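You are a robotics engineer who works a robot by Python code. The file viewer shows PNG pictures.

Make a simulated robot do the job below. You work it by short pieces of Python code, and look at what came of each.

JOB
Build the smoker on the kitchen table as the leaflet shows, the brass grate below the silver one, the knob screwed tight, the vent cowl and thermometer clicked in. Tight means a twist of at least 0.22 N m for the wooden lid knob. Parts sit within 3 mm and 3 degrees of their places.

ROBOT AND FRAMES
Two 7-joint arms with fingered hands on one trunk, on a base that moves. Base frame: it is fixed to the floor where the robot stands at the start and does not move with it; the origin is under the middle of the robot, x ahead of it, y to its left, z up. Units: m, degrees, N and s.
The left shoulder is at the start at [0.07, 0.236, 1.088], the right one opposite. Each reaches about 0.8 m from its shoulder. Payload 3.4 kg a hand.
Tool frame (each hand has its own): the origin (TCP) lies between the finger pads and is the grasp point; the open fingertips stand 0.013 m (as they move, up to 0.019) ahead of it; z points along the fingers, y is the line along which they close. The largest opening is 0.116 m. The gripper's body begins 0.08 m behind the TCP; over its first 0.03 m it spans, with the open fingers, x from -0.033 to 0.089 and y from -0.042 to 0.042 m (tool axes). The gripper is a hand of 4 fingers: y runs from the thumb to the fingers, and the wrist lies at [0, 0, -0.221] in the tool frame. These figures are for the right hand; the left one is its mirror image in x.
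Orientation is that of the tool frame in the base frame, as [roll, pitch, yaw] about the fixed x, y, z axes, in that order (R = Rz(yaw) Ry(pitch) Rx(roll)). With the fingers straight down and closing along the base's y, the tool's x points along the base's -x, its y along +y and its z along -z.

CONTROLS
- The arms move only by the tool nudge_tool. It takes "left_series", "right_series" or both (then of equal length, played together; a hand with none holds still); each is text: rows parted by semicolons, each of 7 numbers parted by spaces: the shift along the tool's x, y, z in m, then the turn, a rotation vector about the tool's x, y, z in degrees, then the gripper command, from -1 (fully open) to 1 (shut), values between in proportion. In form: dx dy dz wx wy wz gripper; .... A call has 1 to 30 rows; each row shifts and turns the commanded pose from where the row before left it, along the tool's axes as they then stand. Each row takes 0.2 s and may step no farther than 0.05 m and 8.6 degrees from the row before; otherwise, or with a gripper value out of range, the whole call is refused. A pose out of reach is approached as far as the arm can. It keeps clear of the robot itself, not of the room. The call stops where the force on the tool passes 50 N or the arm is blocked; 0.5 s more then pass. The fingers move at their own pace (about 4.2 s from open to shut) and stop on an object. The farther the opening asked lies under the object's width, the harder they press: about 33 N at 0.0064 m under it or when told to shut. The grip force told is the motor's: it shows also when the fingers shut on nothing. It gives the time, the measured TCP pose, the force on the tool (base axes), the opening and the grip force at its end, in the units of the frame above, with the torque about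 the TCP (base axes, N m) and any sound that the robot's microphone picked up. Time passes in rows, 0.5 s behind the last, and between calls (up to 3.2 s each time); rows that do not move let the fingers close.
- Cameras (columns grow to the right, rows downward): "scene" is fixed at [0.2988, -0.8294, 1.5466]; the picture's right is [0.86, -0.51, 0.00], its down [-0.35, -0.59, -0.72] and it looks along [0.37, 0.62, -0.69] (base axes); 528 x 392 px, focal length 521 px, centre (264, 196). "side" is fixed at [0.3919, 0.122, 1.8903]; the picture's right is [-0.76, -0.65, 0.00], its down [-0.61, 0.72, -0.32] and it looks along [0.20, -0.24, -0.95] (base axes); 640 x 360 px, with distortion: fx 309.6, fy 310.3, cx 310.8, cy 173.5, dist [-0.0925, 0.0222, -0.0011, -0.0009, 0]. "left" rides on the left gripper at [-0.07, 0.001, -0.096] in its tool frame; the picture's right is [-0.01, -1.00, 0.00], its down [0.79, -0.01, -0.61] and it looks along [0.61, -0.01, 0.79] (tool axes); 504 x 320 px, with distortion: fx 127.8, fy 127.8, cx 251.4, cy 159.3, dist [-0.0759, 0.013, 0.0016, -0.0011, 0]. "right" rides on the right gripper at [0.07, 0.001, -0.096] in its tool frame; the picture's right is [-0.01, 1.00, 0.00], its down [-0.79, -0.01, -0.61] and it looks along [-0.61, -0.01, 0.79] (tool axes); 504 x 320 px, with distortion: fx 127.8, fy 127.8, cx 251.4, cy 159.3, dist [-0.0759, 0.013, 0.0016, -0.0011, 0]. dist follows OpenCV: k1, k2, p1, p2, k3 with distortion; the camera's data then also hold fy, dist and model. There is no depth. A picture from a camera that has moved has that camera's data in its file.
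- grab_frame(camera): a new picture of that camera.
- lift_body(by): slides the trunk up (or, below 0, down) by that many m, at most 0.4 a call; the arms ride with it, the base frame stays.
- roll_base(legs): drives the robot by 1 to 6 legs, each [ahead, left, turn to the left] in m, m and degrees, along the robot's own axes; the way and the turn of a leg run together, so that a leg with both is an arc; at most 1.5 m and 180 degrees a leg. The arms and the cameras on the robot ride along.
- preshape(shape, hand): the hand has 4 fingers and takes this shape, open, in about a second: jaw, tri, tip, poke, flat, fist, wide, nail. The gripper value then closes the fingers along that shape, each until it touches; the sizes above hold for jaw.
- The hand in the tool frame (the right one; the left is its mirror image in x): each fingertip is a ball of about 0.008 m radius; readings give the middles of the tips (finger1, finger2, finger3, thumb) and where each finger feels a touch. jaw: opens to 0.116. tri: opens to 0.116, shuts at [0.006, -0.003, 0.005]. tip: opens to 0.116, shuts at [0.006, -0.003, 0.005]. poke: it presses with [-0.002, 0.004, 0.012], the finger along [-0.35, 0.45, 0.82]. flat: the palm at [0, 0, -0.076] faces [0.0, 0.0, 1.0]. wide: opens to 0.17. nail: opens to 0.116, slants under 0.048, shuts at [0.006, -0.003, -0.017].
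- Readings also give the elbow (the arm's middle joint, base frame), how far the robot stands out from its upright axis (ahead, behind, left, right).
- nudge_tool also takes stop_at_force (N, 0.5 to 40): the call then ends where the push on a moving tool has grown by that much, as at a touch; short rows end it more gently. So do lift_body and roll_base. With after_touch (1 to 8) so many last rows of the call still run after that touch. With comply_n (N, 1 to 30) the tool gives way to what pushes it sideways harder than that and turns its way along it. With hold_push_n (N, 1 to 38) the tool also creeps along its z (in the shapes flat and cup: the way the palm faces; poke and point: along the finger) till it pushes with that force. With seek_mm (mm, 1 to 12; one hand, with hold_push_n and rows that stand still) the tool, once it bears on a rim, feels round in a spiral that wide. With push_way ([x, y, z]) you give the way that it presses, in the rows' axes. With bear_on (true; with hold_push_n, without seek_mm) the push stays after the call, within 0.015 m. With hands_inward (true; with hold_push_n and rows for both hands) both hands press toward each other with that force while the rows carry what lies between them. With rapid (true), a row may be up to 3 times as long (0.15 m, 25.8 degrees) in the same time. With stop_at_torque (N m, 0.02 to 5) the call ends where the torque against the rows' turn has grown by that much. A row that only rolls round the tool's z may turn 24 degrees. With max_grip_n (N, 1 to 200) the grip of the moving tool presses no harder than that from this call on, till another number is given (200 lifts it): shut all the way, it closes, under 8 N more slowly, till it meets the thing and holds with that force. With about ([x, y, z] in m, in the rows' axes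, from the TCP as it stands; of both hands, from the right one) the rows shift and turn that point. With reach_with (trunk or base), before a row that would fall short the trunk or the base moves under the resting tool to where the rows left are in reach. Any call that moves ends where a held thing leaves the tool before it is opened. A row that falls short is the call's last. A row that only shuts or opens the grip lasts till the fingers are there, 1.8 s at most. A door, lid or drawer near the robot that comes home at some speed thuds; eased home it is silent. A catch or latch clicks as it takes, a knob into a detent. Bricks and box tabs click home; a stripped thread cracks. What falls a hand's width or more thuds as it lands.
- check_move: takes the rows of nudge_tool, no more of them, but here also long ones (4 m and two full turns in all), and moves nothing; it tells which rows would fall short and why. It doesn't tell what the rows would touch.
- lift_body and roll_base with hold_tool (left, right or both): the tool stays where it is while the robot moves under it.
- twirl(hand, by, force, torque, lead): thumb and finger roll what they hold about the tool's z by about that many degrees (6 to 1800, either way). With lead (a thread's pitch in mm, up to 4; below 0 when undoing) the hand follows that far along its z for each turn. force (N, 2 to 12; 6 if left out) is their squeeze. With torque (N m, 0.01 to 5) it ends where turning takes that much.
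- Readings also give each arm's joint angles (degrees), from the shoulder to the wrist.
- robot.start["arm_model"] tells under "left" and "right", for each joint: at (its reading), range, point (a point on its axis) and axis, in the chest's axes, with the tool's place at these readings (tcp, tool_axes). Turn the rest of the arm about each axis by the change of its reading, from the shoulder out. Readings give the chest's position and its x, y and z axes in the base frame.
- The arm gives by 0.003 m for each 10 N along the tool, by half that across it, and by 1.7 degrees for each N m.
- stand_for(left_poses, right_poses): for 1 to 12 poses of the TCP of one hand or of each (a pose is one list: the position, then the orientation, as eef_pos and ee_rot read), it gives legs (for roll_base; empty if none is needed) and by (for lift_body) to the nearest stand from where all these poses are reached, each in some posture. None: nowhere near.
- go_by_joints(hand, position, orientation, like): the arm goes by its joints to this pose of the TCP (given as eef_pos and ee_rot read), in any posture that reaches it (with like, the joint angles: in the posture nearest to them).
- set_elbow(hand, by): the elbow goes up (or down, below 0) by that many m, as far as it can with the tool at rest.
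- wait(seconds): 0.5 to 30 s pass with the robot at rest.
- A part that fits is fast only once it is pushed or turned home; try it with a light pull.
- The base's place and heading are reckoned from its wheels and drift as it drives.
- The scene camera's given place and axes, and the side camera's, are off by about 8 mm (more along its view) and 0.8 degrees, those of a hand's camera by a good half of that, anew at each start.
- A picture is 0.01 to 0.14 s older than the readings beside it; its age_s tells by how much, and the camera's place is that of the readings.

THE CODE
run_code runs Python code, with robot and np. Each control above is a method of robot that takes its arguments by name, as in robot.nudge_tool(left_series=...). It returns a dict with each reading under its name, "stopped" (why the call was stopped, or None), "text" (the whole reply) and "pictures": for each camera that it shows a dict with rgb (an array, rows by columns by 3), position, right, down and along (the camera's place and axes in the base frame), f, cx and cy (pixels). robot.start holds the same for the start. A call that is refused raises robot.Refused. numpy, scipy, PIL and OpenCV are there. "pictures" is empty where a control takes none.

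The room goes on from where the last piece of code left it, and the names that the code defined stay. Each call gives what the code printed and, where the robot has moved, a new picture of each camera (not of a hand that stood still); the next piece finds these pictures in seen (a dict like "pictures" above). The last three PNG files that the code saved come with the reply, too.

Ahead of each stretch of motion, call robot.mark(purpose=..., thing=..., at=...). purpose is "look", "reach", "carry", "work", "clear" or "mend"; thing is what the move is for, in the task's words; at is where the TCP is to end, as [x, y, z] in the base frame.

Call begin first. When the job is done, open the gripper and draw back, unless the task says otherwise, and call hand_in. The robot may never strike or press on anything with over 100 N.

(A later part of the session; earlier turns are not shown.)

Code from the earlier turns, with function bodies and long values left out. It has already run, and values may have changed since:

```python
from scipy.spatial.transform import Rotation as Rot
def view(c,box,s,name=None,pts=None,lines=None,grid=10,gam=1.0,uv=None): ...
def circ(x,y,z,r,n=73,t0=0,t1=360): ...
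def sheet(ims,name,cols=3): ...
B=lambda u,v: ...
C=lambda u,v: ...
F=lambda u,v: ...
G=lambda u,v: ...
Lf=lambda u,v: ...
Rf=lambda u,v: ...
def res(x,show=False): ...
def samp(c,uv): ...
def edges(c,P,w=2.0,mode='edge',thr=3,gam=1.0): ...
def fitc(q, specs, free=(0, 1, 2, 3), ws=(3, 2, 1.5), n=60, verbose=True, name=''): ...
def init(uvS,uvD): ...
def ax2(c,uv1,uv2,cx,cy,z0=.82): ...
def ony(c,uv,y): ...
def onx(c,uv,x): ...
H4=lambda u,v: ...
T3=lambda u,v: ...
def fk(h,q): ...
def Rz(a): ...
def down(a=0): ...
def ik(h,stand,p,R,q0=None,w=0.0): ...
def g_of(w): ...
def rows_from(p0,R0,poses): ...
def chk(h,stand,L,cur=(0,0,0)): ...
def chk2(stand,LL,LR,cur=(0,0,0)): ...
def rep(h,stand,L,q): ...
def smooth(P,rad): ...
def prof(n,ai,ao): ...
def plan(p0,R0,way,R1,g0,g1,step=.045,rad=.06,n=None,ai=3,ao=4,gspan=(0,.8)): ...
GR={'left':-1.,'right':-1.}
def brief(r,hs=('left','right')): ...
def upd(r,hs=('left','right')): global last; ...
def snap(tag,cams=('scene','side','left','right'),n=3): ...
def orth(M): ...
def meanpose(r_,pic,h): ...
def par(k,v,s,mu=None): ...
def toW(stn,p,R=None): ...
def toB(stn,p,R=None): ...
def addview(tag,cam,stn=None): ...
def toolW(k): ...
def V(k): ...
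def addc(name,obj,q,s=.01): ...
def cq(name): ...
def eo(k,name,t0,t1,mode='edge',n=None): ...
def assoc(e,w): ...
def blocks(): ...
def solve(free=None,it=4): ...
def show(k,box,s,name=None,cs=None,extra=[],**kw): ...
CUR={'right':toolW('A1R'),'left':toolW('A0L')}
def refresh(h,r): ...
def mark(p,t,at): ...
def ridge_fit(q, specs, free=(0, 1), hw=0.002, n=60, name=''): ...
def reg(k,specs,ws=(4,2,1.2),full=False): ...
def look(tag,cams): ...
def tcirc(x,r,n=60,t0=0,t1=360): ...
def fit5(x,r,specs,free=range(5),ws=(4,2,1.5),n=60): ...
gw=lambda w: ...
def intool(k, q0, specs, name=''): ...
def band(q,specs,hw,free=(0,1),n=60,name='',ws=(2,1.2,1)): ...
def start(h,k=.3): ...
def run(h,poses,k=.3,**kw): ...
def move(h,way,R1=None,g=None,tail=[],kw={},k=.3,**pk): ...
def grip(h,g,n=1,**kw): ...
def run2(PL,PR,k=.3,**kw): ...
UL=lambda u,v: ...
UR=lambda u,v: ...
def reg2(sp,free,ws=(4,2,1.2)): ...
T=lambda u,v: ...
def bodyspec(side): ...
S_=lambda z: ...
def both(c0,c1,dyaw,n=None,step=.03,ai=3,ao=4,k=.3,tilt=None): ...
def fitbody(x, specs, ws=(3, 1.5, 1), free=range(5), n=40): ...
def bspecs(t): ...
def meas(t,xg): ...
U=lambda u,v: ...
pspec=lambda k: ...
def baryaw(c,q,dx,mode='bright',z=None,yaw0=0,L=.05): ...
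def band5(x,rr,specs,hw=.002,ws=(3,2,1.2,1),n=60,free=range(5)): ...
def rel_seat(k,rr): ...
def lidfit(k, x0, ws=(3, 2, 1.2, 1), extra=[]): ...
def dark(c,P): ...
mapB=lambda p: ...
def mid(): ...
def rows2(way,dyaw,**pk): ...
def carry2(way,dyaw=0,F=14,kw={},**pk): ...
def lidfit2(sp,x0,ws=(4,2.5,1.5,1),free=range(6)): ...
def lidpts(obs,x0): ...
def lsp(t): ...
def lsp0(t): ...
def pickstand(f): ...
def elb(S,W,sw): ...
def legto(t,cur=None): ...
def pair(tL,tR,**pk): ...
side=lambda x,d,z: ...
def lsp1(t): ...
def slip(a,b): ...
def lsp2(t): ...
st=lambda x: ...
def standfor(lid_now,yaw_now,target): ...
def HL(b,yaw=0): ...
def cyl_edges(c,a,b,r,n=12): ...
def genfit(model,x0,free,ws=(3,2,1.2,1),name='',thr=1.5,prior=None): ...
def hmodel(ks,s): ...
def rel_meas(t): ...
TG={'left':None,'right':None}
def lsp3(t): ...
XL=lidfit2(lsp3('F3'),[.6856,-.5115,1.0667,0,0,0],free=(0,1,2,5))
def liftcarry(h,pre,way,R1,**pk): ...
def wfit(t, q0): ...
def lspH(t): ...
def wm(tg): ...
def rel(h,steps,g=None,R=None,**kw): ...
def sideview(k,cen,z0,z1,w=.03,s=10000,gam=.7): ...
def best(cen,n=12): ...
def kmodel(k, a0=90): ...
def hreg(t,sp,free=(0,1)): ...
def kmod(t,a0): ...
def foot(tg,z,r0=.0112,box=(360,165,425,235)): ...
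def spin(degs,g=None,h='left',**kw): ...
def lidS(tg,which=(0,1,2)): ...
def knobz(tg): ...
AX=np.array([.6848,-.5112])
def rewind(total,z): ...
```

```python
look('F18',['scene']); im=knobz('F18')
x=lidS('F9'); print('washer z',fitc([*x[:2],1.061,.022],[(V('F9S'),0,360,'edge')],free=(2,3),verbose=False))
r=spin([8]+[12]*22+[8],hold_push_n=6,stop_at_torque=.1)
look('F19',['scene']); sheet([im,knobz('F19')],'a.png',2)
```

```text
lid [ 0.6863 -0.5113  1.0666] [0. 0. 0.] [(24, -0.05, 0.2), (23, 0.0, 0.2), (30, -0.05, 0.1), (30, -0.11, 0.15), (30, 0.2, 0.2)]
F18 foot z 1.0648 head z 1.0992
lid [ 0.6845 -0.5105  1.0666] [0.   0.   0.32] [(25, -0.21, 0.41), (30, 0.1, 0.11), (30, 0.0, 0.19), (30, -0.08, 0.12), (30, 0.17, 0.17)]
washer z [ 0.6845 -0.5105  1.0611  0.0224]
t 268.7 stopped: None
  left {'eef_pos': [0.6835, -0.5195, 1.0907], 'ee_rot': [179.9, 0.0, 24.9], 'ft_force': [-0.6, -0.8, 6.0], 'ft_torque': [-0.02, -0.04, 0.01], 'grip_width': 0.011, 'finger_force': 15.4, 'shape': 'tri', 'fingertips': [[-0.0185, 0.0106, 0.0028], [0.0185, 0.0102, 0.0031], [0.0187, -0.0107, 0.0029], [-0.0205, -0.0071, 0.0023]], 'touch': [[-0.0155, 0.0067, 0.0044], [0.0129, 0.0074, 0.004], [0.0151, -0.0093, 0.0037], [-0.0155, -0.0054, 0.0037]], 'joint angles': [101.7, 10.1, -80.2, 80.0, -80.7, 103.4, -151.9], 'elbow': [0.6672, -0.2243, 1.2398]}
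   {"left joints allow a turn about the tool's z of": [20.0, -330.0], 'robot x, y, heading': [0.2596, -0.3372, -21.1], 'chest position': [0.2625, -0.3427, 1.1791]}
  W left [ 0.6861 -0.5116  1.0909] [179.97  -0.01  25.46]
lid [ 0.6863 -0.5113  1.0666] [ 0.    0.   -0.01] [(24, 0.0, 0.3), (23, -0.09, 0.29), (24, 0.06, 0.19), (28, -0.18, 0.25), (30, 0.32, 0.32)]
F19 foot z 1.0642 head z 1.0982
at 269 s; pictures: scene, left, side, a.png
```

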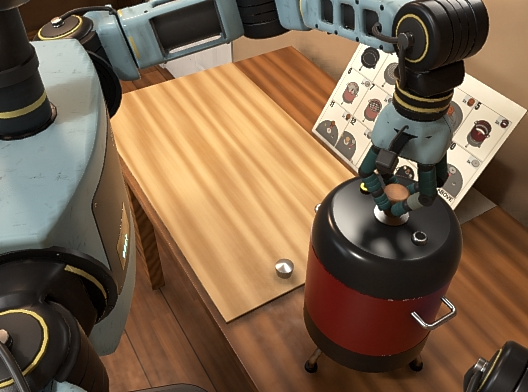

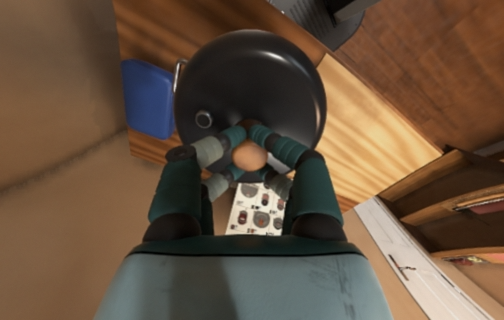

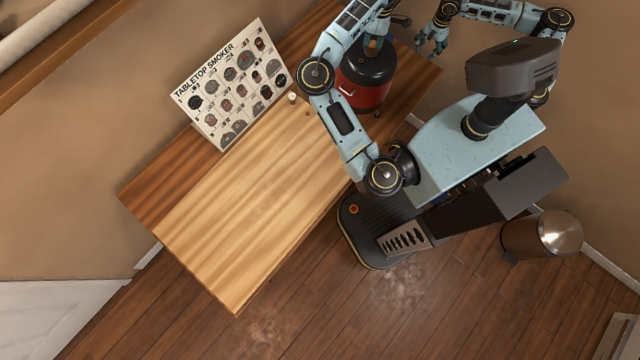

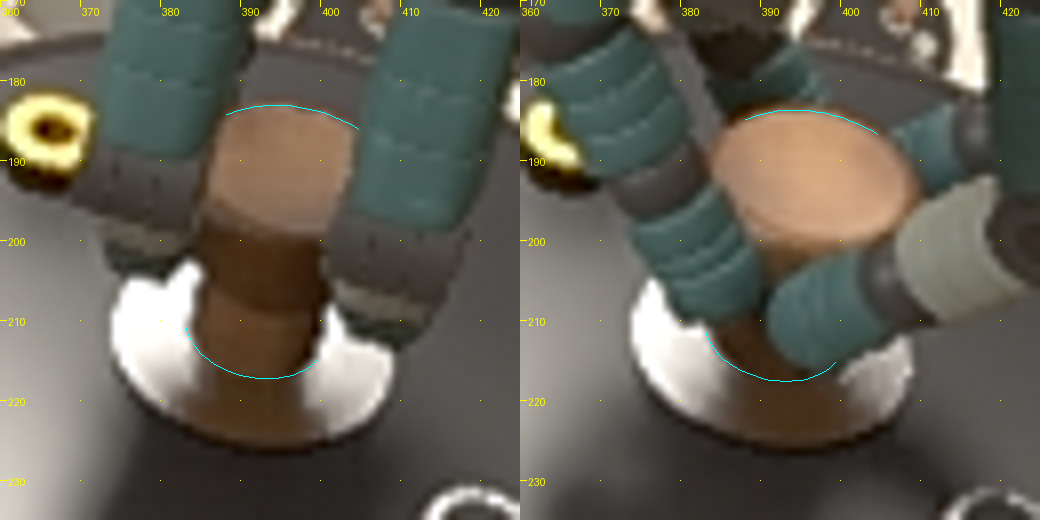

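```python
AX=np.array([.6853,-.5114])
def rewind(total,z):
    n=int(np.ceil((total-24)/23)); spin([0,-12]+[-(total-24)/n]*n+[-12],g=g_of(.026))
    p,R=CUR['left']; d=np.r_[AX,z]-p; d=np.where(abs(d)>.0007,d,0); print('corr',d)
    run('left',[(p+d,R,g_of(.018)),(p+d,R,1)]); TG['left']=None
rewind(325,1.0935)
r=spin([0,6]+[12]*26+[6],hold_push_n=6,stop_at_torque=.1)
look('F20',['scene']); knobz('F20').save('a.png')
```

```text
t 274.1 stopped: None
  left {'eef_pos': [0.6838, -0.5192, 1.0883], 'ee_rot': [-179.9, 0.0, -10.0], 'ft_force': [0.4, -1.0, -0.2], 'ft_torque': [-0.03, -0.01, 0.01], 'grip_width': 0.026, 'finger_force': 0.1, 'shape': 'tri', 'fingertips': [[-0.018, 0.0211, 0.0057], [0.0189, 0.0213, 0.0053], [0.0193, -0.021, 0.0047], [-0.0182, -0.0214, 0.0044]], 'joint angles': [120.1, 9.5, -103.9, 80.0, -59.6, 87.7, 167.4], 'elbow': [0.6433, -0.2141, 1.3103]}
   {"left joints allow a turn about the tool's z of": [340.0, -30.0], 'robot x, y, heading': [0.2596, -0.3372, -21.1], 'chest position': [0.263, -0.3426, 1.1787]}
  W left [ 0.6866 -0.5113  1.0884] [-179.89    0.03   -9.54]
corr [-0.0013  0.      0.0051]
t 275.7 stopped: None
  left {'eef_pos': [0.683, -0.5203, 1.0949], 'ee_rot': [-179.9, -0.1, -10.1], 'ft_force': [0.6, 0.6, 0.0], 'ft_torque': [0.03, -0.02, 0.0], 'grip_width': 0.0097, 'finger_force': 11.1, 'shape': 'tri', 'fingertips': [[-0.0191, 0.0104, 0.003], [0.0188, 0.0101, 0.0041], [0.0185, -0.0108, 0.0043], [-0.02, -0.0081, 0.0018]], 'touch': [[-0.0142, 0.0068, 0.0042], [0.0138, 0.0068, 0.004], [0.0142, -0.0078, 0.0049], [-0.0148, -0.006, 0.0034]], 'joint angles': [120.5, 9.3, -103.5, 79.6, -59.2, 88.4, 167.3], 'elbow': [0.6436, -0.2162, 1.3098]}
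   {"left joints allow a turn about the tool's z of": [340.0, -30.0], 'robot x, y, heading': [0.2596, -0.3372, -21.1], 'chest position': [0.2646, -0.342, 1.1783]}
  W left [ 0.6855 -0.5116  1.0945] [-179.86   -0.07   -9.67]
  err mm [ 0.2 -0.3  1. ]
t 282.1 stopped: None
  left {'eef_pos': [0.6829, -0.5205, 1.0932], 'ee_rot': [179.7, -0.1, 26.4], 'ft_force': [2.5, -1.0, 5.8], 'ft_torque': [0.05, -0.09, 0.02], 'grip_width': 0.0093, 'finger_force': 15.8, 'shape': 'tri', 'fingertips': [[-0.0191, 0.0104, 0.003], [0.0184, 0.0101, 0.0032], [0.0185, -0.0108, 0.0043], [-0.0196, -0.0059, 0.0023]], 'touch': [[-0.015, 0.0069, 0.0029], [0.0147, 0.0067, 0.0044], [0.0148, -0.0082, 0.0047], [-0.0149, -0.0051, 0.0034]], 'joint angles': [100.6, 10.0, -78.3, 80.3, -82.1, 104.7, -150.2], 'elbow': [0.6708, -0.2245, 1.2314]}
   {"left joints allow a turn about the tool's z of": [20.0, -330.0], 'robot x, y, heading': [0.2596, -0.3372, -21.1], 'chest position': [0.2646, -0.3422, 1.1783]}
  W left [ 0.6852 -0.5117  1.0929] [179.75  -0.01  26.79]
lid [ 0.686  -0.5114  1.0666] [0.   0.   0.03] [(27, -0.08, 0.18), (23, -0.1, 0.32), (22, 0.07, 0.18), (28, -0.2, 0.22), (30, 0.25, 0.25)]
F20 foot z 1.0631 head z 1.0971
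at 282 s; pictures: scene, side, a.png
```

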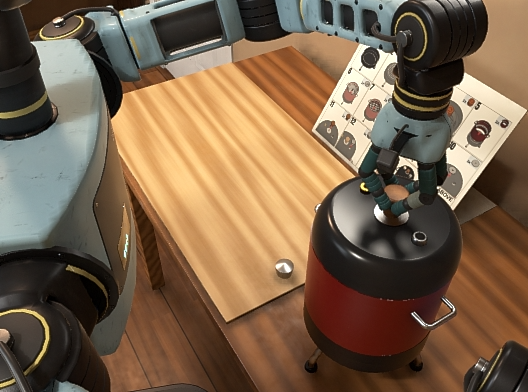

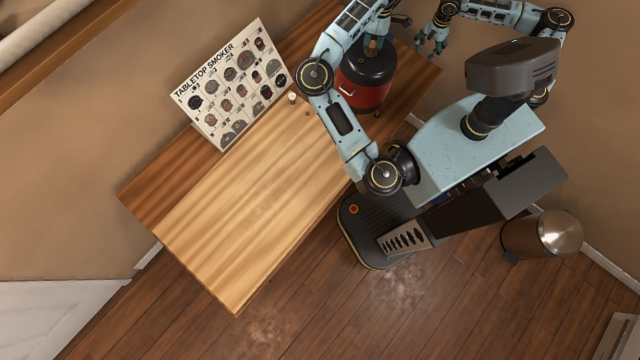

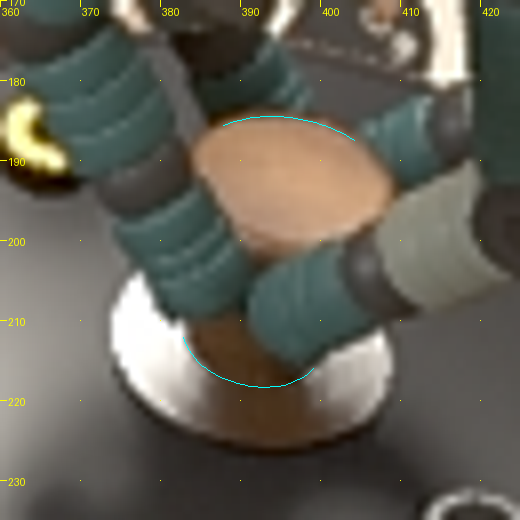

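```python
rewind(322,1.0918)
r=spin([0,6]+[11]*27+[6],hold_push_n=7,stop_at_torque=.09)
look('F21',['scene']); knobz('F21').save('a.png')
```

```text
t 287.0 stopped: None
  left {'eef_pos': [0.6814, -0.5197, 1.0909], 'ee_rot': [-179.9, 0.2, -12.3], 'ft_force': [0.2, 0.5, -0.1], 'ft_torque': [0.01, 0.0, -0.02], 'grip_width': 0.0271, 'finger_force': 0.0, 'shape': 'tri', 'fingertips': [[-0.0195, 0.0211, 0.0043], [0.02, 0.0218, 0.0049], [0.019, -0.0217, 0.0033], [-0.0187, -0.0206, 0.0046]], 'joint angles': [124.0, 8.5, -108.5, 80.2, -54.7, 85.0, 163.5], 'elbow': [0.6349, -0.2176, 1.3237]}
   {"left joints allow a turn about the tool's z of": [340.0, -30.0], 'robot x, y, heading': [0.2596, -0.3372, -21.1], 'chest position': [0.2645, -0.342, 1.1785]}
  W left [ 0.6848 -0.5106  1.0909] [-179.86    0.16  -11.77]
corr [ 0.     -0.0008  0.0009]
t 288.4 stopped: None
  left {'eef_pos': [0.6823, -0.5187, 1.0913], 'ee_rot': [-179.8, 0.1, -12.3], 'ft_force': [-0.4, -0.7, -0.2], 'ft_torque': [-0.01, 0.05, -0.04], 'grip_width': 0.0116, 'finger_force': 11.4, 'shape': 'tri', 'fingertips': [[-0.0191, 0.0121, 0.0036], [0.0194, 0.0096, 0.0044], [0.0193, -0.011, 0.0037], [-0.0188, -0.0123, 0.0028]], 'touch': [[-0.0135, 0.009, 0.0059], [0.0136, 0.0066, 0.0044], [0.0136, -0.0072, 0.0039], [-0.0157, -0.008, 0.004]], 'joint angles': [123.9, 8.3, -108.4, 79.9, -54.7, 85.1, 163.3], 'elbow': [0.6324, -0.2164, 1.3233]}
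   {"left joints allow a turn about the tool's z of": [340.0, -30.0], 'robot x, y, heading': [0.2596, -0.3372, -21.1], 'chest position': [0.2644, -0.3423, 1.1785]}
  W left [ 0.6849 -0.5111  1.0911] [-179.81    0.16  -11.88]
  err mm [ 0.1  0.3 -0.7]
t 295.1 stopped: None
  left {'eef_pos': [0.6833, -0.52, 1.0893], 'ee_rot': [179.8, 0.1, 39.3], 'ft_force': [3.5, -0.3, 6.4], 'ft_torque': [-0.01, 0.03, 0.05], 'grip_width': 0.0119, 'finger_force': 16.3, 'shape': 'tri', 'fingertips': [[-0.0194, 0.0105, 0.0043], [0.0187, 0.0093, 0.0026], [0.0192, -0.0106, 0.0026], [-0.0201, -0.0111, 0.0028]], 'touch': [[-0.0148, 0.0086, 0.0044], [0.0144, 0.0058, 0.004], [0.0134, -0.0084, 0.0035], [-0.0151, -0.0083, 0.0036]], 'joint angles': [101.8, 10.4, -80.5, 80.3, -80.4, 102.8, -137.7], 'elbow': [0.6685, -0.2227, 1.2345]}
   {"left joints allow a turn about the tool's z of": [30.0, -340.0], 'robot x, y, heading': [0.2596, -0.3372, -21.1], 'chest position': [0.2647, -0.3417, 1.1785]}
  W left [ 0.6856 -0.5113  1.0894] [179.75   0.18  39.71]
lid [ 0.6861 -0.5116  1.0666] [ 0.    0.   -0.01] [(27, -0.01, 0.21), (24, -0.08, 0.19), (23, 0.6, 0.6), (30, -0.15, 0.18), (30, 0.19, 0.19)]
F21 foot z 1.0621 head z 1.0965
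at 295 s; pictures: scene, left, side, a.png
```

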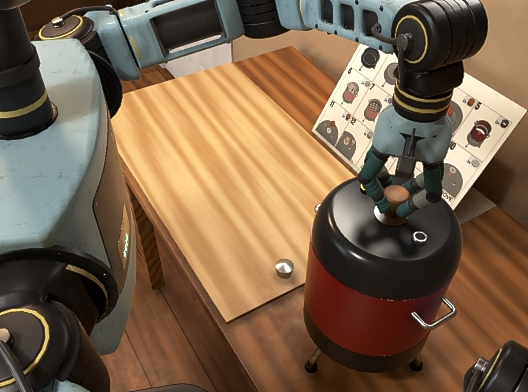

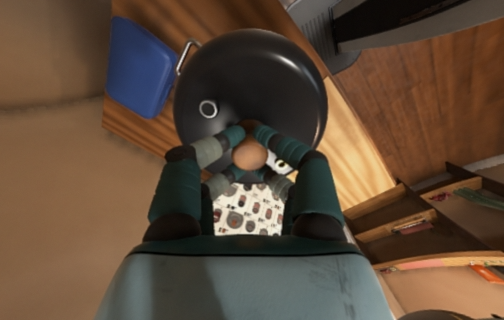

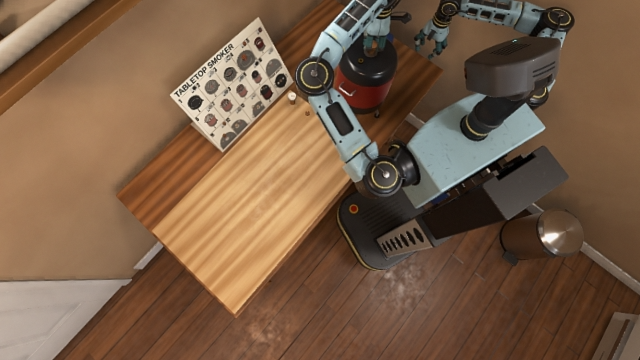

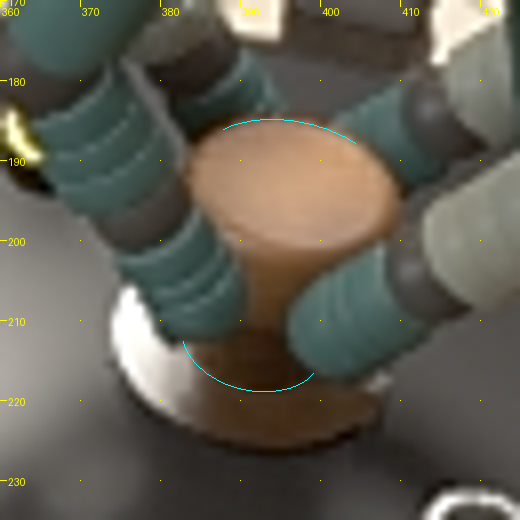

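```python
rewind(300,1.0915)
r=spin([0,5]+[9]*27+[5],hold_push_n=8,stop_at_torque=.09)
look('F22',['scene']); knobz('F22').save('a.png')
```

```text
t 299.8 stopped: None
  left {'eef_pos': [0.6822, -0.5199, 1.0883], 'ee_rot': [179.7, 0.0, -20.9], 'ft_force': [-0.6, 0.4, 0.4], 'ft_torque': [0.01, 0.01, 0.01], 'grip_width': 0.0262, 'finger_force': 0.0, 'shape': 'tri', 'fingertips': [[-0.0197, 0.021, 0.0054], [0.0187, 0.0208, 0.0051], [0.0186, -0.0209, 0.0041], [-0.0186, -0.0209, 0.005]], 'joint angles': [118.0, 10.1, -101.4, 80.5, -61.9, 88.8, 157.7], 'elbow': [0.6477, -0.2139, 1.3013]}
   {"left joints allow a turn about the tool's z of": [330.0, -40.0], 'robot x, y, heading': [0.2596, -0.3372, -21.1], 'chest position': [0.2646, -0.3419, 1.1786]}
  W left [ 0.6848 -0.5119  1.0882] [179.79   0.07 -20.46]
corr [0.     0.     0.0033]
t 301.1 stopped: None
  left {'eef_pos': [0.6821, -0.5203, 1.0905], 'ee_rot': [179.8, 0.0, -21.0], 'ft_force': [0.0, 0.8, 1.0], 'ft_torque': [0.0, -0.01, -0.01], 'grip_width': 0.0115, 'finger_force': 11.3, 'shape': 'tri', 'fingertips': [[-0.0192, 0.0095, 0.0025], [0.0189, 0.012, 0.0043], [0.019, -0.0138, 0.0039], [-0.0185, -0.0103, 0.0033]], 'touch': [[-0.014, 0.007, 0.0034], [0.0133, 0.0089, 0.0048], [0.0139, -0.011, 0.0052], [-0.0137, -0.008, 0.0041]], 'joint angles': [118.2, 9.9, -101.2, 80.3, -61.8, 89.1, 157.6], 'elbow': [0.6457, -0.214, 1.3017]}
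   {"left joints allow a turn about the tool's z of": [330.0, -40.0], 'robot x, y, heading': [0.2596, -0.3372, -21.1], 'chest position': [0.2643, -0.3419, 1.1786]}
  W left [ 0.6841 -0.512   1.09  ] [179.83   0.02 -20.52]
  err mm [-0.8 -0.1 -1.5]
t 306.1 stopped: stopped in row 22 (left hand): the torque grew by the amount asked; the commanded pose is now the measured one
  left {'eef_pos': [0.6832, -0.5197, 1.0894], 'ee_rot': [179.9, -0.1, 168.7], 'ft_force': [-0.8, 1.7, 2.1], 'ft_torque': [0.04, -0.01, -0.15], 'grip_width': 0.01, 'finger_force': 15.9, 'shape': 'tri', 'fingertips': [[-0.0192, 0.0095, 0.0025], [0.0189, 0.0091, 0.003], [0.0182, -0.0108, 0.003], [-0.0201, -0.0081, 0.0018]], 'touch': [[-0.0142, 0.0069, 0.0045], [0.0145, 0.0072, 0.0039], [0.0135, -0.008, 0.0042], [-0.0159, -0.0065, 0.0025]], 'joint angles': [105.7, 10.8, -85.7, 80.2, -75.8, 99.6, -9.0], 'elbow': [0.6651, -0.219, 1.2539]}
   {"left joints allow a turn about the tool's z of": [160.0, -210.0], 'robot x, y, heading': [0.2596, -0.3372, -21.1], 'chest position': [0.2627, -0.3414, 1.1789], 'stopped in row 22 (left hand)': 'the torque grew by the amount asked; the commanded pose is now the measured one'}
  W left [ 0.6844 -0.5112  1.0884] [179.9   -0.03 169.12]
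lid [ 0.686  -0.512   1.0666] [0.   0.   0.64] [(25, -0.12, 0.22), (20, 0.01, 0.09), (29, -0.1, 0.18), (27, -0.14, 0.14), (30, 0.27, 0.27)]
F22 foot z 1.0622 head z 1.0909
at 306 s; pictures: scene, left, side, a.png
```

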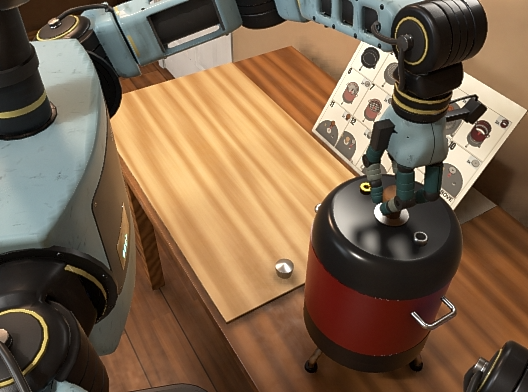

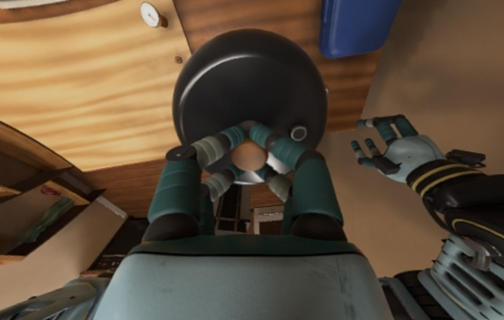

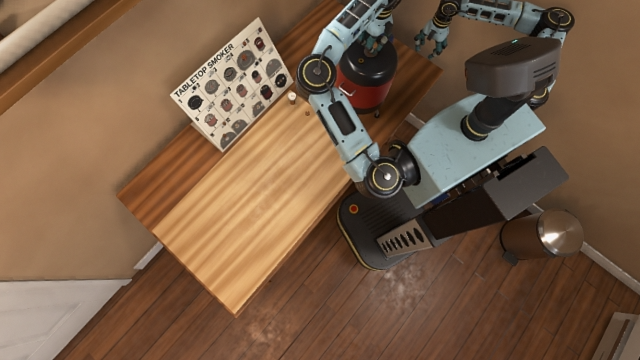

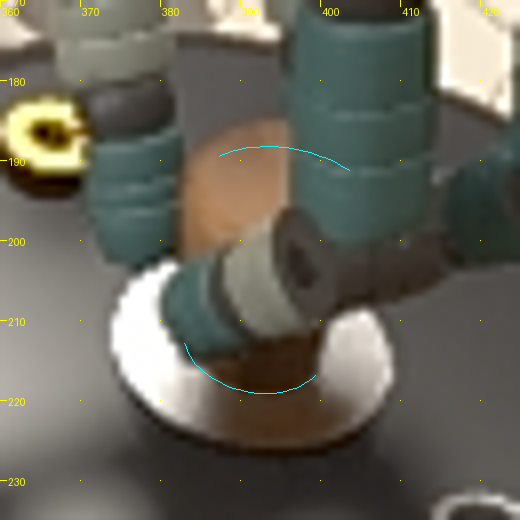

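```python
r=spin([0,0,0,1,1,1,1,0,0],hold_push_n=13,max_grip_n=26,stop_at_torque=.46)
print(r['text'])
look('F23',['scene']); lidS('F23')
```

```text
t 308.2 stopped: None
  left {'eef_pos': [0.6825, -0.5186, 1.0879], 'ee_rot': [-179.7, -0.1, 165.4], 'ft_force': [-1.1, 2.7, 11.0], 'mean force': [0.71, 1.83, 12.58], 'ft_torque': [0.05, 0.03, 0.17], 'grip_width': 0.0105, 'finger_force': 25.9, 'shape': 'tri', 'fingertips': [[-0.0192, 0.0084, 0.0034], [0.0188, 0.0073, 0.0032], [0.0182, -0.0108, 0.003], [-0.0208, -0.0076, 0.0016]], 'touch': [[-0.0146, 0.0075, 0.0031], [0.0147, 0.0065, 0.0035], [0.0151, -0.0074, 0.0048], [-0.0155, -0.005, 0.0019]], 'joint angles': [105.4, 10.7, -85.5, 80.0, -76.2, 99.6, -12.3], 'elbow': [0.6655, -0.2197, 1.2549]}
   {"left joints allow a turn about the tool's z of": [160.0, -190.0], 'robot x, y, heading': [0.2596, -0.3372, -21.1], 'chest position': [0.2624, -0.3408, 1.1795]}
  W left [ 0.6845 -0.5102  1.088 ] [-179.86   -0.05  165.93]
clock: 308.2
left_eef_pos: [0.6825, -0.5186, 1.0879]
left_ee_rot: [-179.7, -0.1, 165.4]
left_ft_force: [-1.1, 2.7, 11.0]
left_mean force: [0.71, 1.83, 12.58]
left_ft_torque: [0.05, 0.03, 0.17]
left_grip_width: 0.0105
left_finger_force: 25.9
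left_shape: tri
left_fingertips: [[-0.0192, 0.0084, 0.0034], [0.0188, 0.0073, 0.0032], [0.0182, -0.0108, 0.003], [-0.0208, -0.0076, 0.0016]]
left_touch: [[-0.0146, 0.0075, 0.0031], [0.0147, 0.0065, 0.0035], [0.0151, -0.0074, 0.0048], [-0.0155, -0.005, 0.0019]]
left_joint angles: [105.4, 10.7, -85.5, 80.0, -76.2, 99.6, -12.3]
left_elbow: [0.6655, -0.2197, 1.2549]
right_eef_pos: [0.575, -0.7819, 0.9225]
right_ee_rot: [-179.7, 0.7, -90.1]
right_ft_force: [-0.2, -0.1, 0.0]
right_mean force: [-0.18, 0.01, 0.09]
right_ft_torque: [-0.06, 0.01, 0.02]
right_grip_width: 0.0384
right_finger_force: 0.1
right_shape: wide
right_fingertips: [[0.0186, 0.0282, 0.0055], [-0.0187, 0.028, 0.0054], [-0.0189, -0.0268, 0.0051], [0.0187, -0.0278, 0.0051]]
right_joint angles: [94.4, 66.8, -101.1, 107.8, -90.0, 82.2, 19.8]
right_elbow: [0.278, -0.8577, 1.1831]
left joints allow a turn about the tool's z of: [160.0, -190.0]
trunk travel left (down, up): [-0.685, 0.255]
robot x, y, heading: [0.2596, -0.3372, -21.1]
stands out: [0.554, 0.263, 0.32, 0.545]
chest position: [0.2624, -0.3408, 1.1795]
chest axes: [[0.9328, -0.3605, -0.0011], [0.3605, 0.9328, 0.0005], [0.0008, -0.0009, 1.0]]
lid [ 0.6861 -0.512   1.0666] [0.   0.   0.62] [(26, -0.26, 0.31), (23, 0.02, 0.2), (30, -0.08, 0.11), (28, -0.15, 0.16), (30, 0.21, 0.21)]
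at 308 s; pictures: scene, left, side
```

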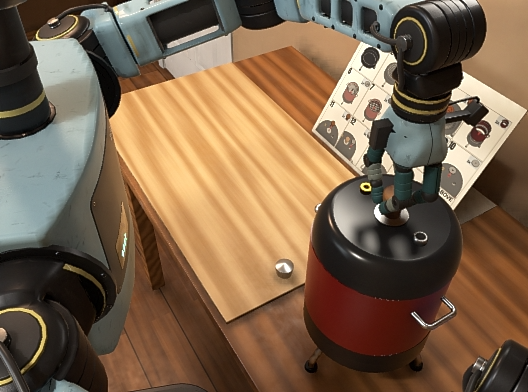

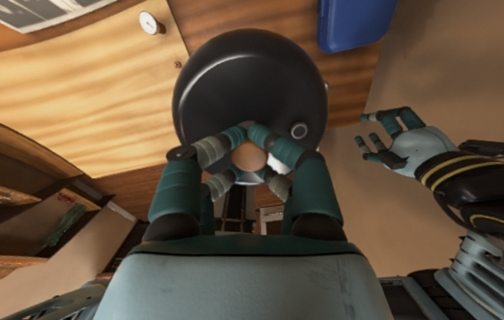

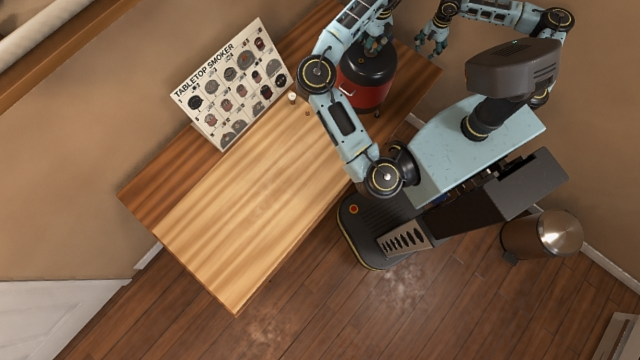

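```python
r=spin([1.2]*6+[0],hold_push_n=13,stop_at_torque=.14)
look('F24',['scene']); lidS('F24')
```

```text
t 309.9 stopped: None
  left {'eef_pos': [0.6821, -0.5175, 1.0877], 'ee_rot': [179.9, 0.0, 158.2], 'ft_force': [-0.8, 5.1, 12.3], 'ft_torque': [-0.03, -0.13, 0.16], 'grip_width': 0.0094, 'finger_force': 26.3, 'shape': 'tri', 'fingertips': [[-0.0192, 0.0084, 0.0034], [0.0186, 0.0053, 0.0016], [0.018, -0.0108, 0.003], [-0.0217, -0.006, 0.0011]], 'touch': [[-0.0151, 0.0059, 0.0026], [0.0137, 0.0024, 0.0022], [0.0142, -0.0081, 0.0041], [-0.0165, -0.0051, 0.002]], 'joint angles': [105.0, 10.7, -85.2, 80.2, -76.7, 99.9, -19.4], 'elbow': [0.6692, -0.2181, 1.253]}
   {"left joints allow a turn about the tool's z of": [150.0, -220.0], 'robot x, y, heading': [0.2596, -0.3371, -21.1], 'chest position': [0.2619, -0.3393, 1.1779]}
  W left [ 0.6843 -0.5091  1.0879] [179.88   0.07 158.61]
lid [ 0.6861 -0.512   1.0666] [0.   0.   0.58] [(26, -0.2, 0.3), (27, 0.01, 0.12), (30, -0.02, 0.11), (29, -0.11, 0.12), (30, 0.21, 0.21)]
at 310 s; pictures: scene, left, side
```

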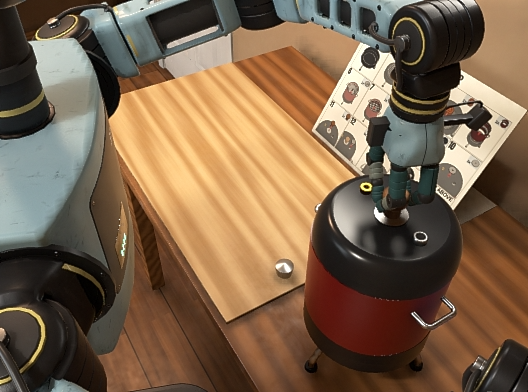

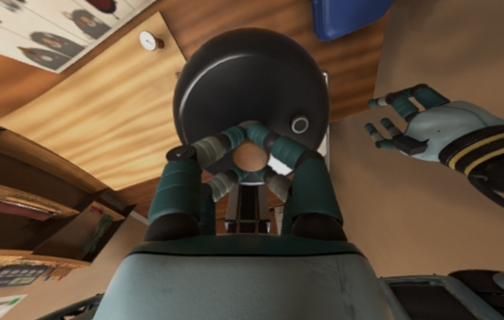

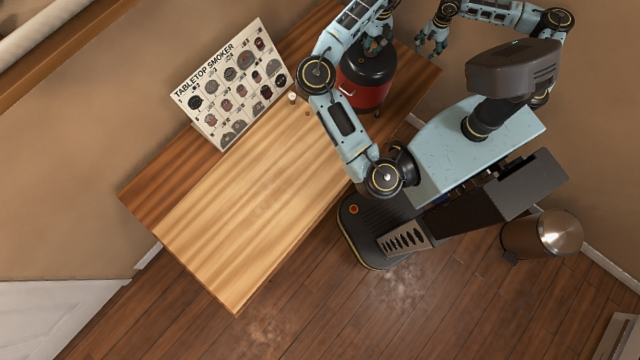

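```python
r=spin([2]*12,hold_push_n=12,stop_at_torque=.13)
look('F25',['scene','left']); lidS('F25')
sheet([view(V('F25L'),(205,110,295,190),7,gam=.7),view(V('F25S'),(350,165,435,250),7,gam=.7)],'a.png',2)
```

```text
t 314.0 stopped: stopped in row 10 (left hand): the torque grew by the amount asked; the commanded pose is now the measured one
  left {'eef_pos': [0.6837, -0.5172, 1.088], 'ee_rot': [179.8, 0.4, 139.9], 'ft_force': [-2.5, 4.5, 2.6], 'ft_torque': [-0.02, -0.05, 0.09], 'grip_width': 0.0086, 'finger_force': 26.3, 'shape': 'tri', 'fingertips': [[-0.0189, 0.0102, 0.0028], [0.0187, 0.0031, 0.0006], [0.018, -0.0108, 0.003], [-0.0227, -0.0039, 0.0017]], 'touch': [[-0.0158, 0.0079, 0.0029], [0.0153, 0.0022, 0.0016], [0.015, -0.0073, 0.0021], [-0.0185, -0.0042, 0.0011]], 'joint angles': [104.2, 11.1, -84.0, 80.9, -77.8, 100.4, -37.3], 'elbow': [0.6665, -0.2166, 1.2464]}
   {"left joints allow a turn about the tool's z of": [130.0, -240.0], 'robot x, y, heading': [0.2596, -0.3372, -21.1], 'chest position': [0.2639, -0.3404, 1.1785], 'stopped in row 10 (left hand)': 'the torque grew by the amount asked; the commanded pose is now the measured one'}
  W left [ 0.6855 -0.5092  1.0879] [179.87   0.44 140.3 ]
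lid [ 0.6864 -0.5124  1.0666] [0.   0.   0.09] [(24, -0.26, 0.31), (30, 0.08, 0.09), (30, 0.0, 0.1), (29, -0.01, 0.1), (30, 0.19, 0.19)]
at 314 s; pictures: scene, left, side, a.png
```

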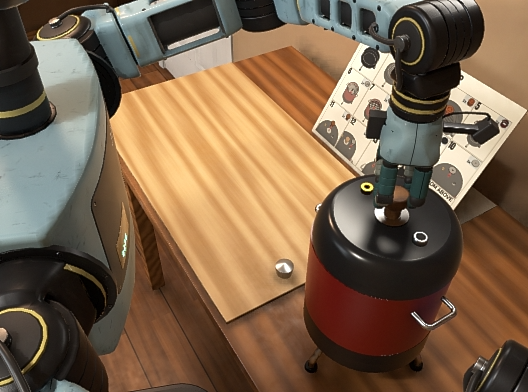

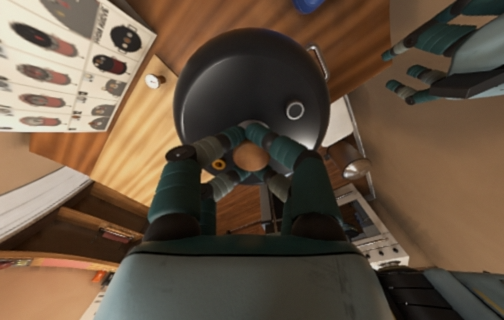

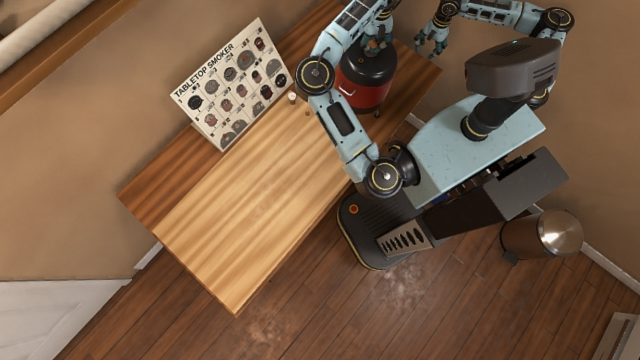

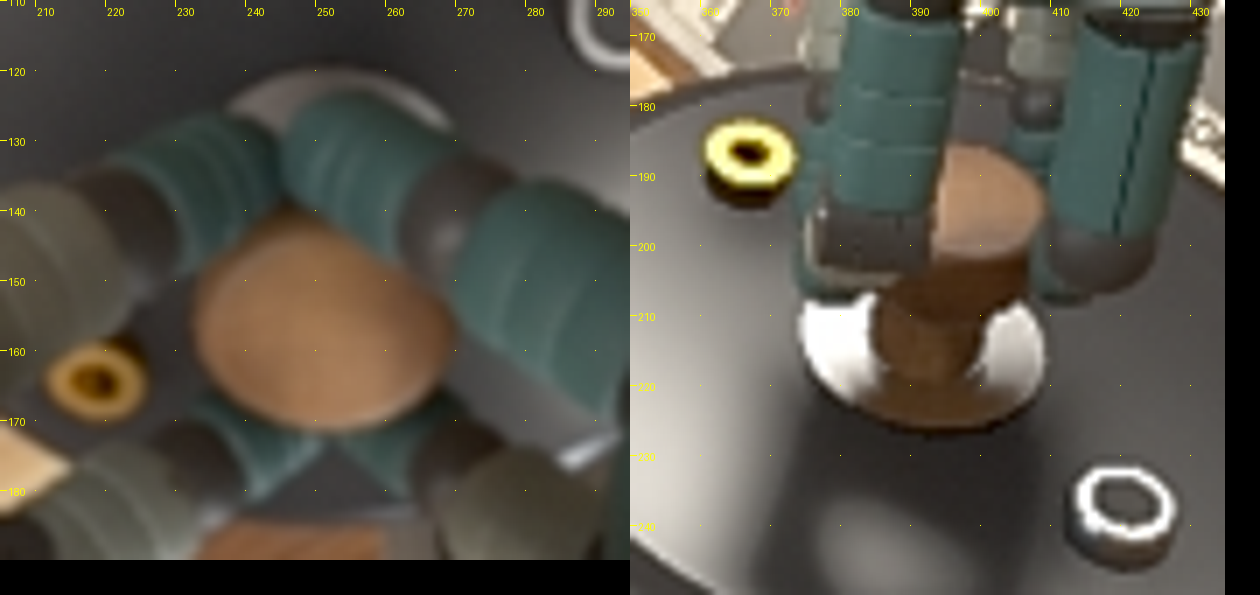

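```python
p,R=CUR['left']; TG['left']=None; d=np.array([-.0008,.0012,0])
ps=[(p+d*min(1,(i+1)/2),Rz(-a)@R,1) for i,a in enumerate([0,0,0,1,2,3,4,4.8])]
r=run('left',ps,hold_push_n=13,stop_at_torque=.29)
look('F26',['scene','left']); lidS('F26')
```

```text
t 316.0 stopped: None
  left {'eef_pos': [0.6834, -0.5173, 1.0866], 'ee_rot': [179.9, 0.5, 135.6], 'ft_force': [2.8, 1.0, 11.1], 'ft_torque': [-0.04, -0.14, 0.18], 'grip_width': 0.0086, 'finger_force': 25.4, 'shape': 'tri', 'fingertips': [[-0.0189, 0.0102, 0.0028], [0.0184, 0.0019, 0.0017], [0.0195, -0.0088, 0.003], [-0.0221, -0.0039, -0.0001]], 'touch': [[-0.0149, 0.0072, 0.0029], [0.0154, -0.0007, 0.0017], [0.0145, -0.0072, 0.0031], [-0.0182, -0.0046, -0.0003]], 'joint angles': [103.9, 11.4, -83.7, 81.5, -78.2, 100.4, -41.4], 'elbow': [0.6666, -0.2159, 1.2469]}
   {"left joints allow a turn about the tool's z of": [130.0, -220.0], 'robot x, y, heading': [0.2597, -0.3371, -21.1], 'chest position': [0.2643, -0.3407, 1.1788]}
  W left [ 0.6854 -0.5085  1.086 ] [179.88   0.56 136.02]
  err mm [ 0.7 -0.4 -1.9]
lid [ 0.6862 -0.5125  1.0666] [ 0.    0.   -0.03] [(26, -0.31, 0.31), (30, 0.09, 0.11), (30, -0.0, 0.09), (29, -0.08, 0.09), (30, 0.18, 0.18)]
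at 316 s; pictures: scene, left, side
```

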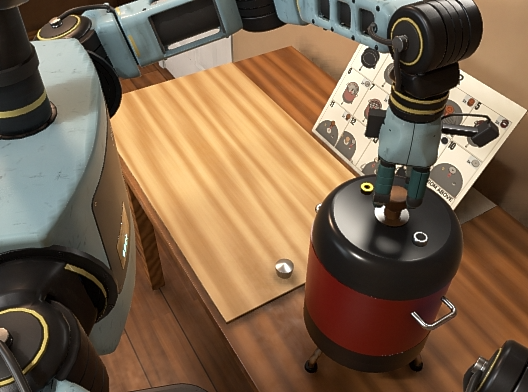

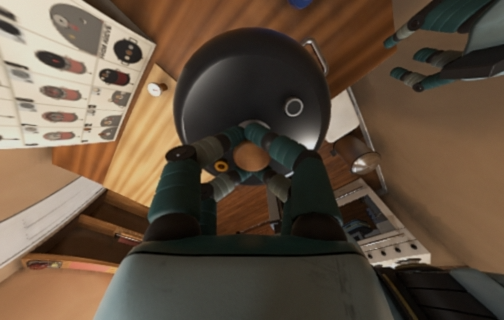

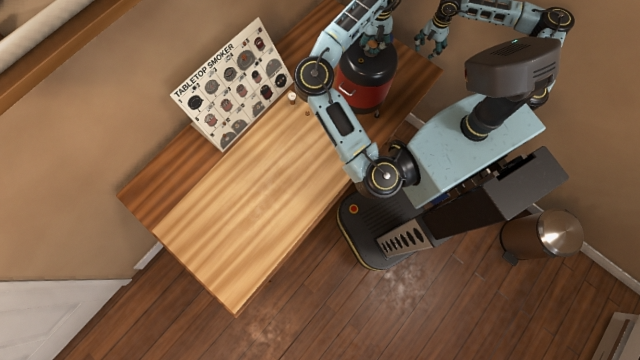

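```python
XL=np.array([.6862,-.5125,1.0666,0,0,0]); AX=np.array([.6856,-.5124])
RR=Rot.from_euler('x',24,degrees=True).as_matrix()@down(90)
tR=np.array([XL[0],XL[1]-.064-.0194,1.0675-.0032])
mark('reach','lid',tR)
refresh('right',r); TG={'left':None,'right':None}
PR=plan(*CUR['right'],[[.62,-.70,1.085],tR+[0,-.004,.014]],RR,GR['right'],GR['right'],step=.04,rad=.06)
n=len(PR); a=np.diff(np.r_[0,prof(n,2,2)])*158; print(n,a.max())
gl=g_of(.026)
ls='0 0 0 0 0 0 %.4f; '%gl; d=CUR['left'][1].T@(np.r_[AX,1.093]-CUR['left'][0])
ls+='%.5f %.5f %.5f 0 0 0 %.4f; '%(*d,gl)+'; '.join('0 0 0 0 0 %.2f %.4f'%(-v,gl) for v in np.diff(np.r_[0,prof(n-1,2,2)])*158)
rs=rows_from(*CUR['right'],[(*CUR['right'],GR['right'])]+PR)
c=robot.check_move(left_series=ls,right_series=rs); print(c['text'][:500])
if c['text'].startswith('every row'):
    r=robot.nudge_tool(left_series=ls,right_series=rs); upd(r); GR['left']=gl
    for h in('left','right'): refresh(h,r)
    TG['right']=(PR[-1][0],RR)
    look('F27',['scene','side','left','right'])
```

```text
W right [ 0.5804 -0.774   0.9222] [-179.75    0.68  -89.68]
11 16.80851063829788
every row is in reach
left fingertips at the last pose, as now bent (base frame): [[0.666, -0.508, 1.086], [0.688, -0.539, 1.088], [0.698, -0.535, 1.086], [0.678, -0.499, 1.089]]
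right fingertips at the last pose, as now bent (base frame): [[0.654, -0.623, 1.066], [0.655, -0.588, 1.081], [0.71, -0.588, 1.081], [0.71, -0.623, 1.066]]
t 320.5 stopped: None
  left {'eef_pos': [0.683, -0.522, 1.089], 'ee_rot': [-179.7, -0.1, -67.1], 'ft_force': [-0.4, -0.3, -0.3], 'ft_torque': [0.0, -0.02, -0.01], 'grip_width': 0.0249, 'finger_force': 0.1, 'shape': 'tri', 'fingertips': [[-0.0188, 0.0206, 0.0052], [0.0191, 0.0204, 0.0052], [0.0194, -0.0213, 0.005], [-0.0195, -0.0214, 0.0048]], 'joint angles': [112.7, 10.3, -94.3, 80.0, -68.6, 93.7, 113.6], 'elbow': [0.6566, -0.2203, 1.2823]}
  right {'eef_pos': [0.6837, -0.6076, 1.078], 'ee_rot': [180.0, 24.3, -90.4], 'ft_force': [-0.8, 0.7, -0.7], 'ft_torque': [0.01, 0.0, 0.0], 'grip_width': 0.0384, 'finger_force': 0.0, 'shape': 'wide', 'fingertips': [[0.0186, 0.0282, 0.0055], [-0.0187, 0.028, 0.0054], [-0.0189, -0.0268, 0.0051], [0.0187, -0.0278, 0.0051]], 'joint angles': [100.8, 38.3, -86.7, 85.0, -61.0, 89.1, 28.8], 'elbow': [0.4018, -0.8034, 1.2196]}
   {"left joints allow a turn about the tool's z of": [280.0, -60.0], "right joints allow a turn about the tool's z of": [150.0, -200.0], 'robot x, y, heading': [0.2596, -0.3372, -21.1], 'chest position': [0.2642, -0.342, 1.1767]}
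  W left [ 0.6857 -0.5137  1.0885] [-179.68   -0.14  -66.68]
  W right [ 0.6872 -0.5997  1.0787] [179.93  24.21 -89.98]
at 320 s; pictures: scene, right, left, side
```

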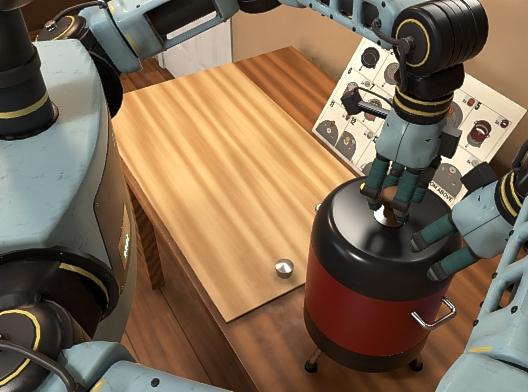

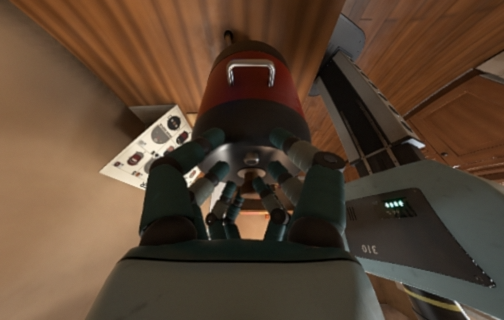

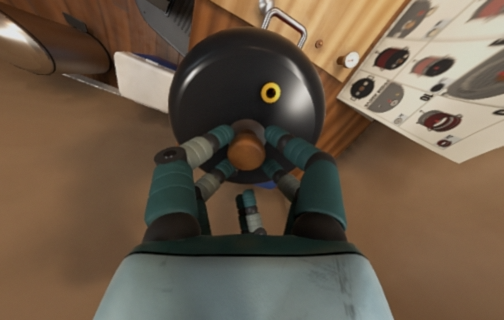

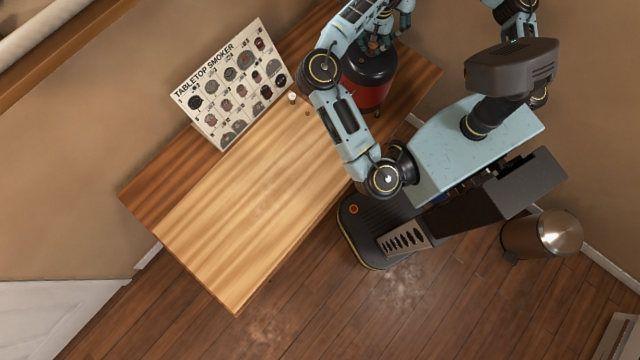

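```python
x=lidfit2(lspH('F27')[:2],XL,free=(0,1)); p,R=toolW('F27L'); print(R.T@(np.r_[x[:2],1.088]-p))
mark('work','lid',tR)
p0,R0_=start('right',.5)
ps=[(tR+[0,0,.008],RR,GR['right']),(tR+[0,.001,.003],RR,GR['right'])]+[(tR+[0,.001,.003],RR,GR['right'])]*5
r=run('right',ps,k=.5,hold_push_n=12,bear_on=True,push_way=[float(v) for v in RR.T@[0,0,-1]])
mark('work','wooden knob',np.r_[x[:2],1.0915])
p,R=CUR['left']; t=np.r_[x[:2],1.0915]+R@[.0006,0,0]; TG['left']=None
r=run('left',[(t,R,g_of(.022)),(t,R,g_of(.018)),(t,R,1),(t,R,1),(t,R,1),(t,R,1)],max_grip_n=200)
look('F28',['scene','left']); lidS('F28',(0,1))
```

```text
lid [ 0.6832 -0.5129  1.0666] [0. 0. 0.] [(30, -0.21, 0.21), (30, 0.35, 0.35)]
[-0.0016  0.002   0.0005]
t 322.3 stopped: None
  right {'eef_pos': [0.6829, -0.6028, 1.064], 'ee_rot': [-180.0, 24.6, -90.4], 'ft_force': [-0.5, -0.7, 13.4], 'mean force': [0.18, -1.26, 14.44], 'still pressing with': 12, 'ft_torque': [0.18, 0.03, 0.04], 'grip_width': 0.0384, 'finger_force': 0.1, 'shape': 'wide', 'fingertips': [[0.0186, 0.0282, 0.0055], [-0.0187, 0.028, 0.0054], [-0.0195, -0.0277, 0.005], [0.0187, -0.0278, 0.0051]], 'touch': [None, [-0.0144, 0.0307, 0.0139], [-0.0139, -0.03, 0.0143], None], 'joint angles': [99.2, 38.4, -87.1, 86.0, -61.7, 87.4, 28.7], 'elbow': [0.402, -0.8049, 1.217]}
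   {"right joints allow a turn about the tool's z of": [150.0, -200.0], 'robot x, y, heading': [0.2596, -0.3372, -21.1], 'chest position': [0.2634, -0.3401, 1.1768]}
  W right [ 0.686  -0.5954  1.0642] [179.94  24.5  -89.93]
  err mm [-0.2 -0.5 -3.1]
t 324.4 stopped: None
  left {'eef_pos': [0.6803, -0.5222, 1.0922], 'ee_rot': [-179.7, -0.3, -67.2], 'ft_force': [-2.0, -2.7, 0.2], 'mean force': [-0.92, -2.2, -0.06], 'ft_torque': [-0.08, -0.03, 0.02], 'grip_width': 0.0161, 'finger_force': 33.4, 'shape': 'tri', 'fingertips': [[-0.0193, 0.0098, 0.0003], [0.0183, 0.0055, 0.0012], [0.0195, -0.0086, 0.0011], [-0.021, -0.0077, 0.0003]], 'touch': [[-0.0144, 0.0063, 0.0022], [0.0142, 0.0049, 0.0041], [0.0149, -0.0061, 0.0043], [-0.0154, -0.0071, 0.0037]], 'joint angles': [112.9, 10.2, -94.0, 80.1, -68.4, 93.8, 113.8], 'elbow': [0.6533, -0.2178, 1.2797]}
   {"left joints allow a turn about the tool's z of": [280.0, -60.0], 'robot x, y, heading': [0.2596, -0.3372, -21.1], 'chest position': [0.2635, -0.3405, 1.1768]}
  W left [ 0.6824 -0.5141  1.0915] [-179.7    -0.27  -66.75]
  err mm [-1.  -0.6  0. ]
lid [ 0.6852 -0.5124  1.0666] [0.   0.   1.89] [(25, 0.01, 0.12), (24, -0.46, 0.49), (14, -0.06, 0.22)]
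at 324 s; pictures: scene, right, left, side
```

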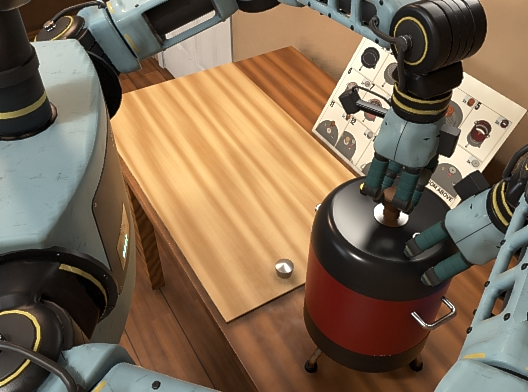

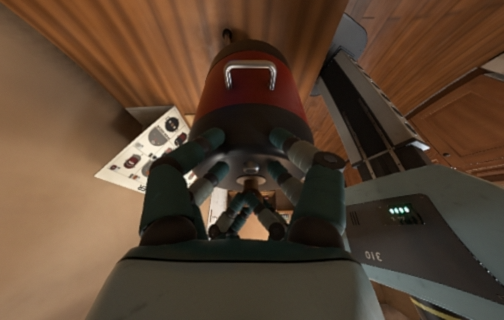

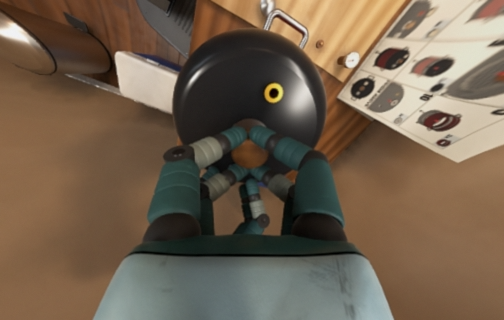

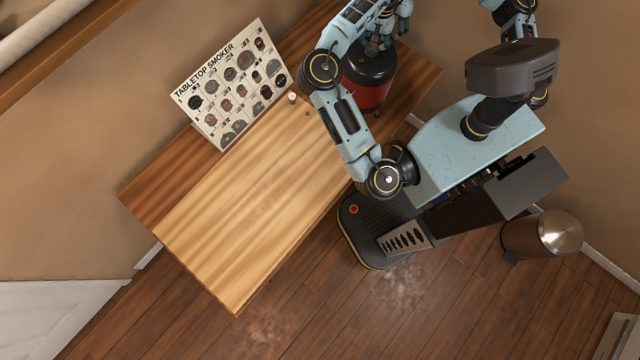

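```python
r=spin([1.5]*7,stop_at_torque=.33); print(r['right_ft_force'],r['right_ft_torque'])
```

```text
t 327.1 stopped: None
  left {'eef_pos': [0.6799, -0.522, 1.092], 'ee_rot': [-179.9, -0.2, -77.1], 'ft_force': [-1.0, -1.6, 1.5], 'ft_torque': [-0.01, -0.04, 0.34], 'grip_width': 0.0153, 'finger_force': 33.0, 'shape': 'tri', 'fingertips': [[-0.0193, 0.0098, 0.0003], [0.0192, 0.0034, 0.0009], [0.0188, -0.0076, 0.0011], [-0.021, -0.0084, 0.0]], 'touch': [[-0.0147, 0.007, 0.0014], [0.0143, 0.0031, 0.0046], [0.0153, -0.0045, 0.0022], [-0.0169, -0.007, 0.0031]], 'joint angles': [112.0, 10.2, -93.1, 79.9, -69.1, 94.5, 104.1], 'elbow': [0.6547, -0.2161, 1.2764]}
   {"left joints allow a turn about the tool's z of": [270.0, -70.0], 'robot x, y, heading': [0.2596, -0.3372, -21.1], 'chest position': [0.2636, -0.3402, 1.1768]}
  W left [ 0.6826 -0.5138  1.0915] [-179.89   -0.11  -76.65]
[-0.5, 1.2, 12.8] [0.19, 0.02, -0.04]
at 327 s; pictures: scene, left, side
```

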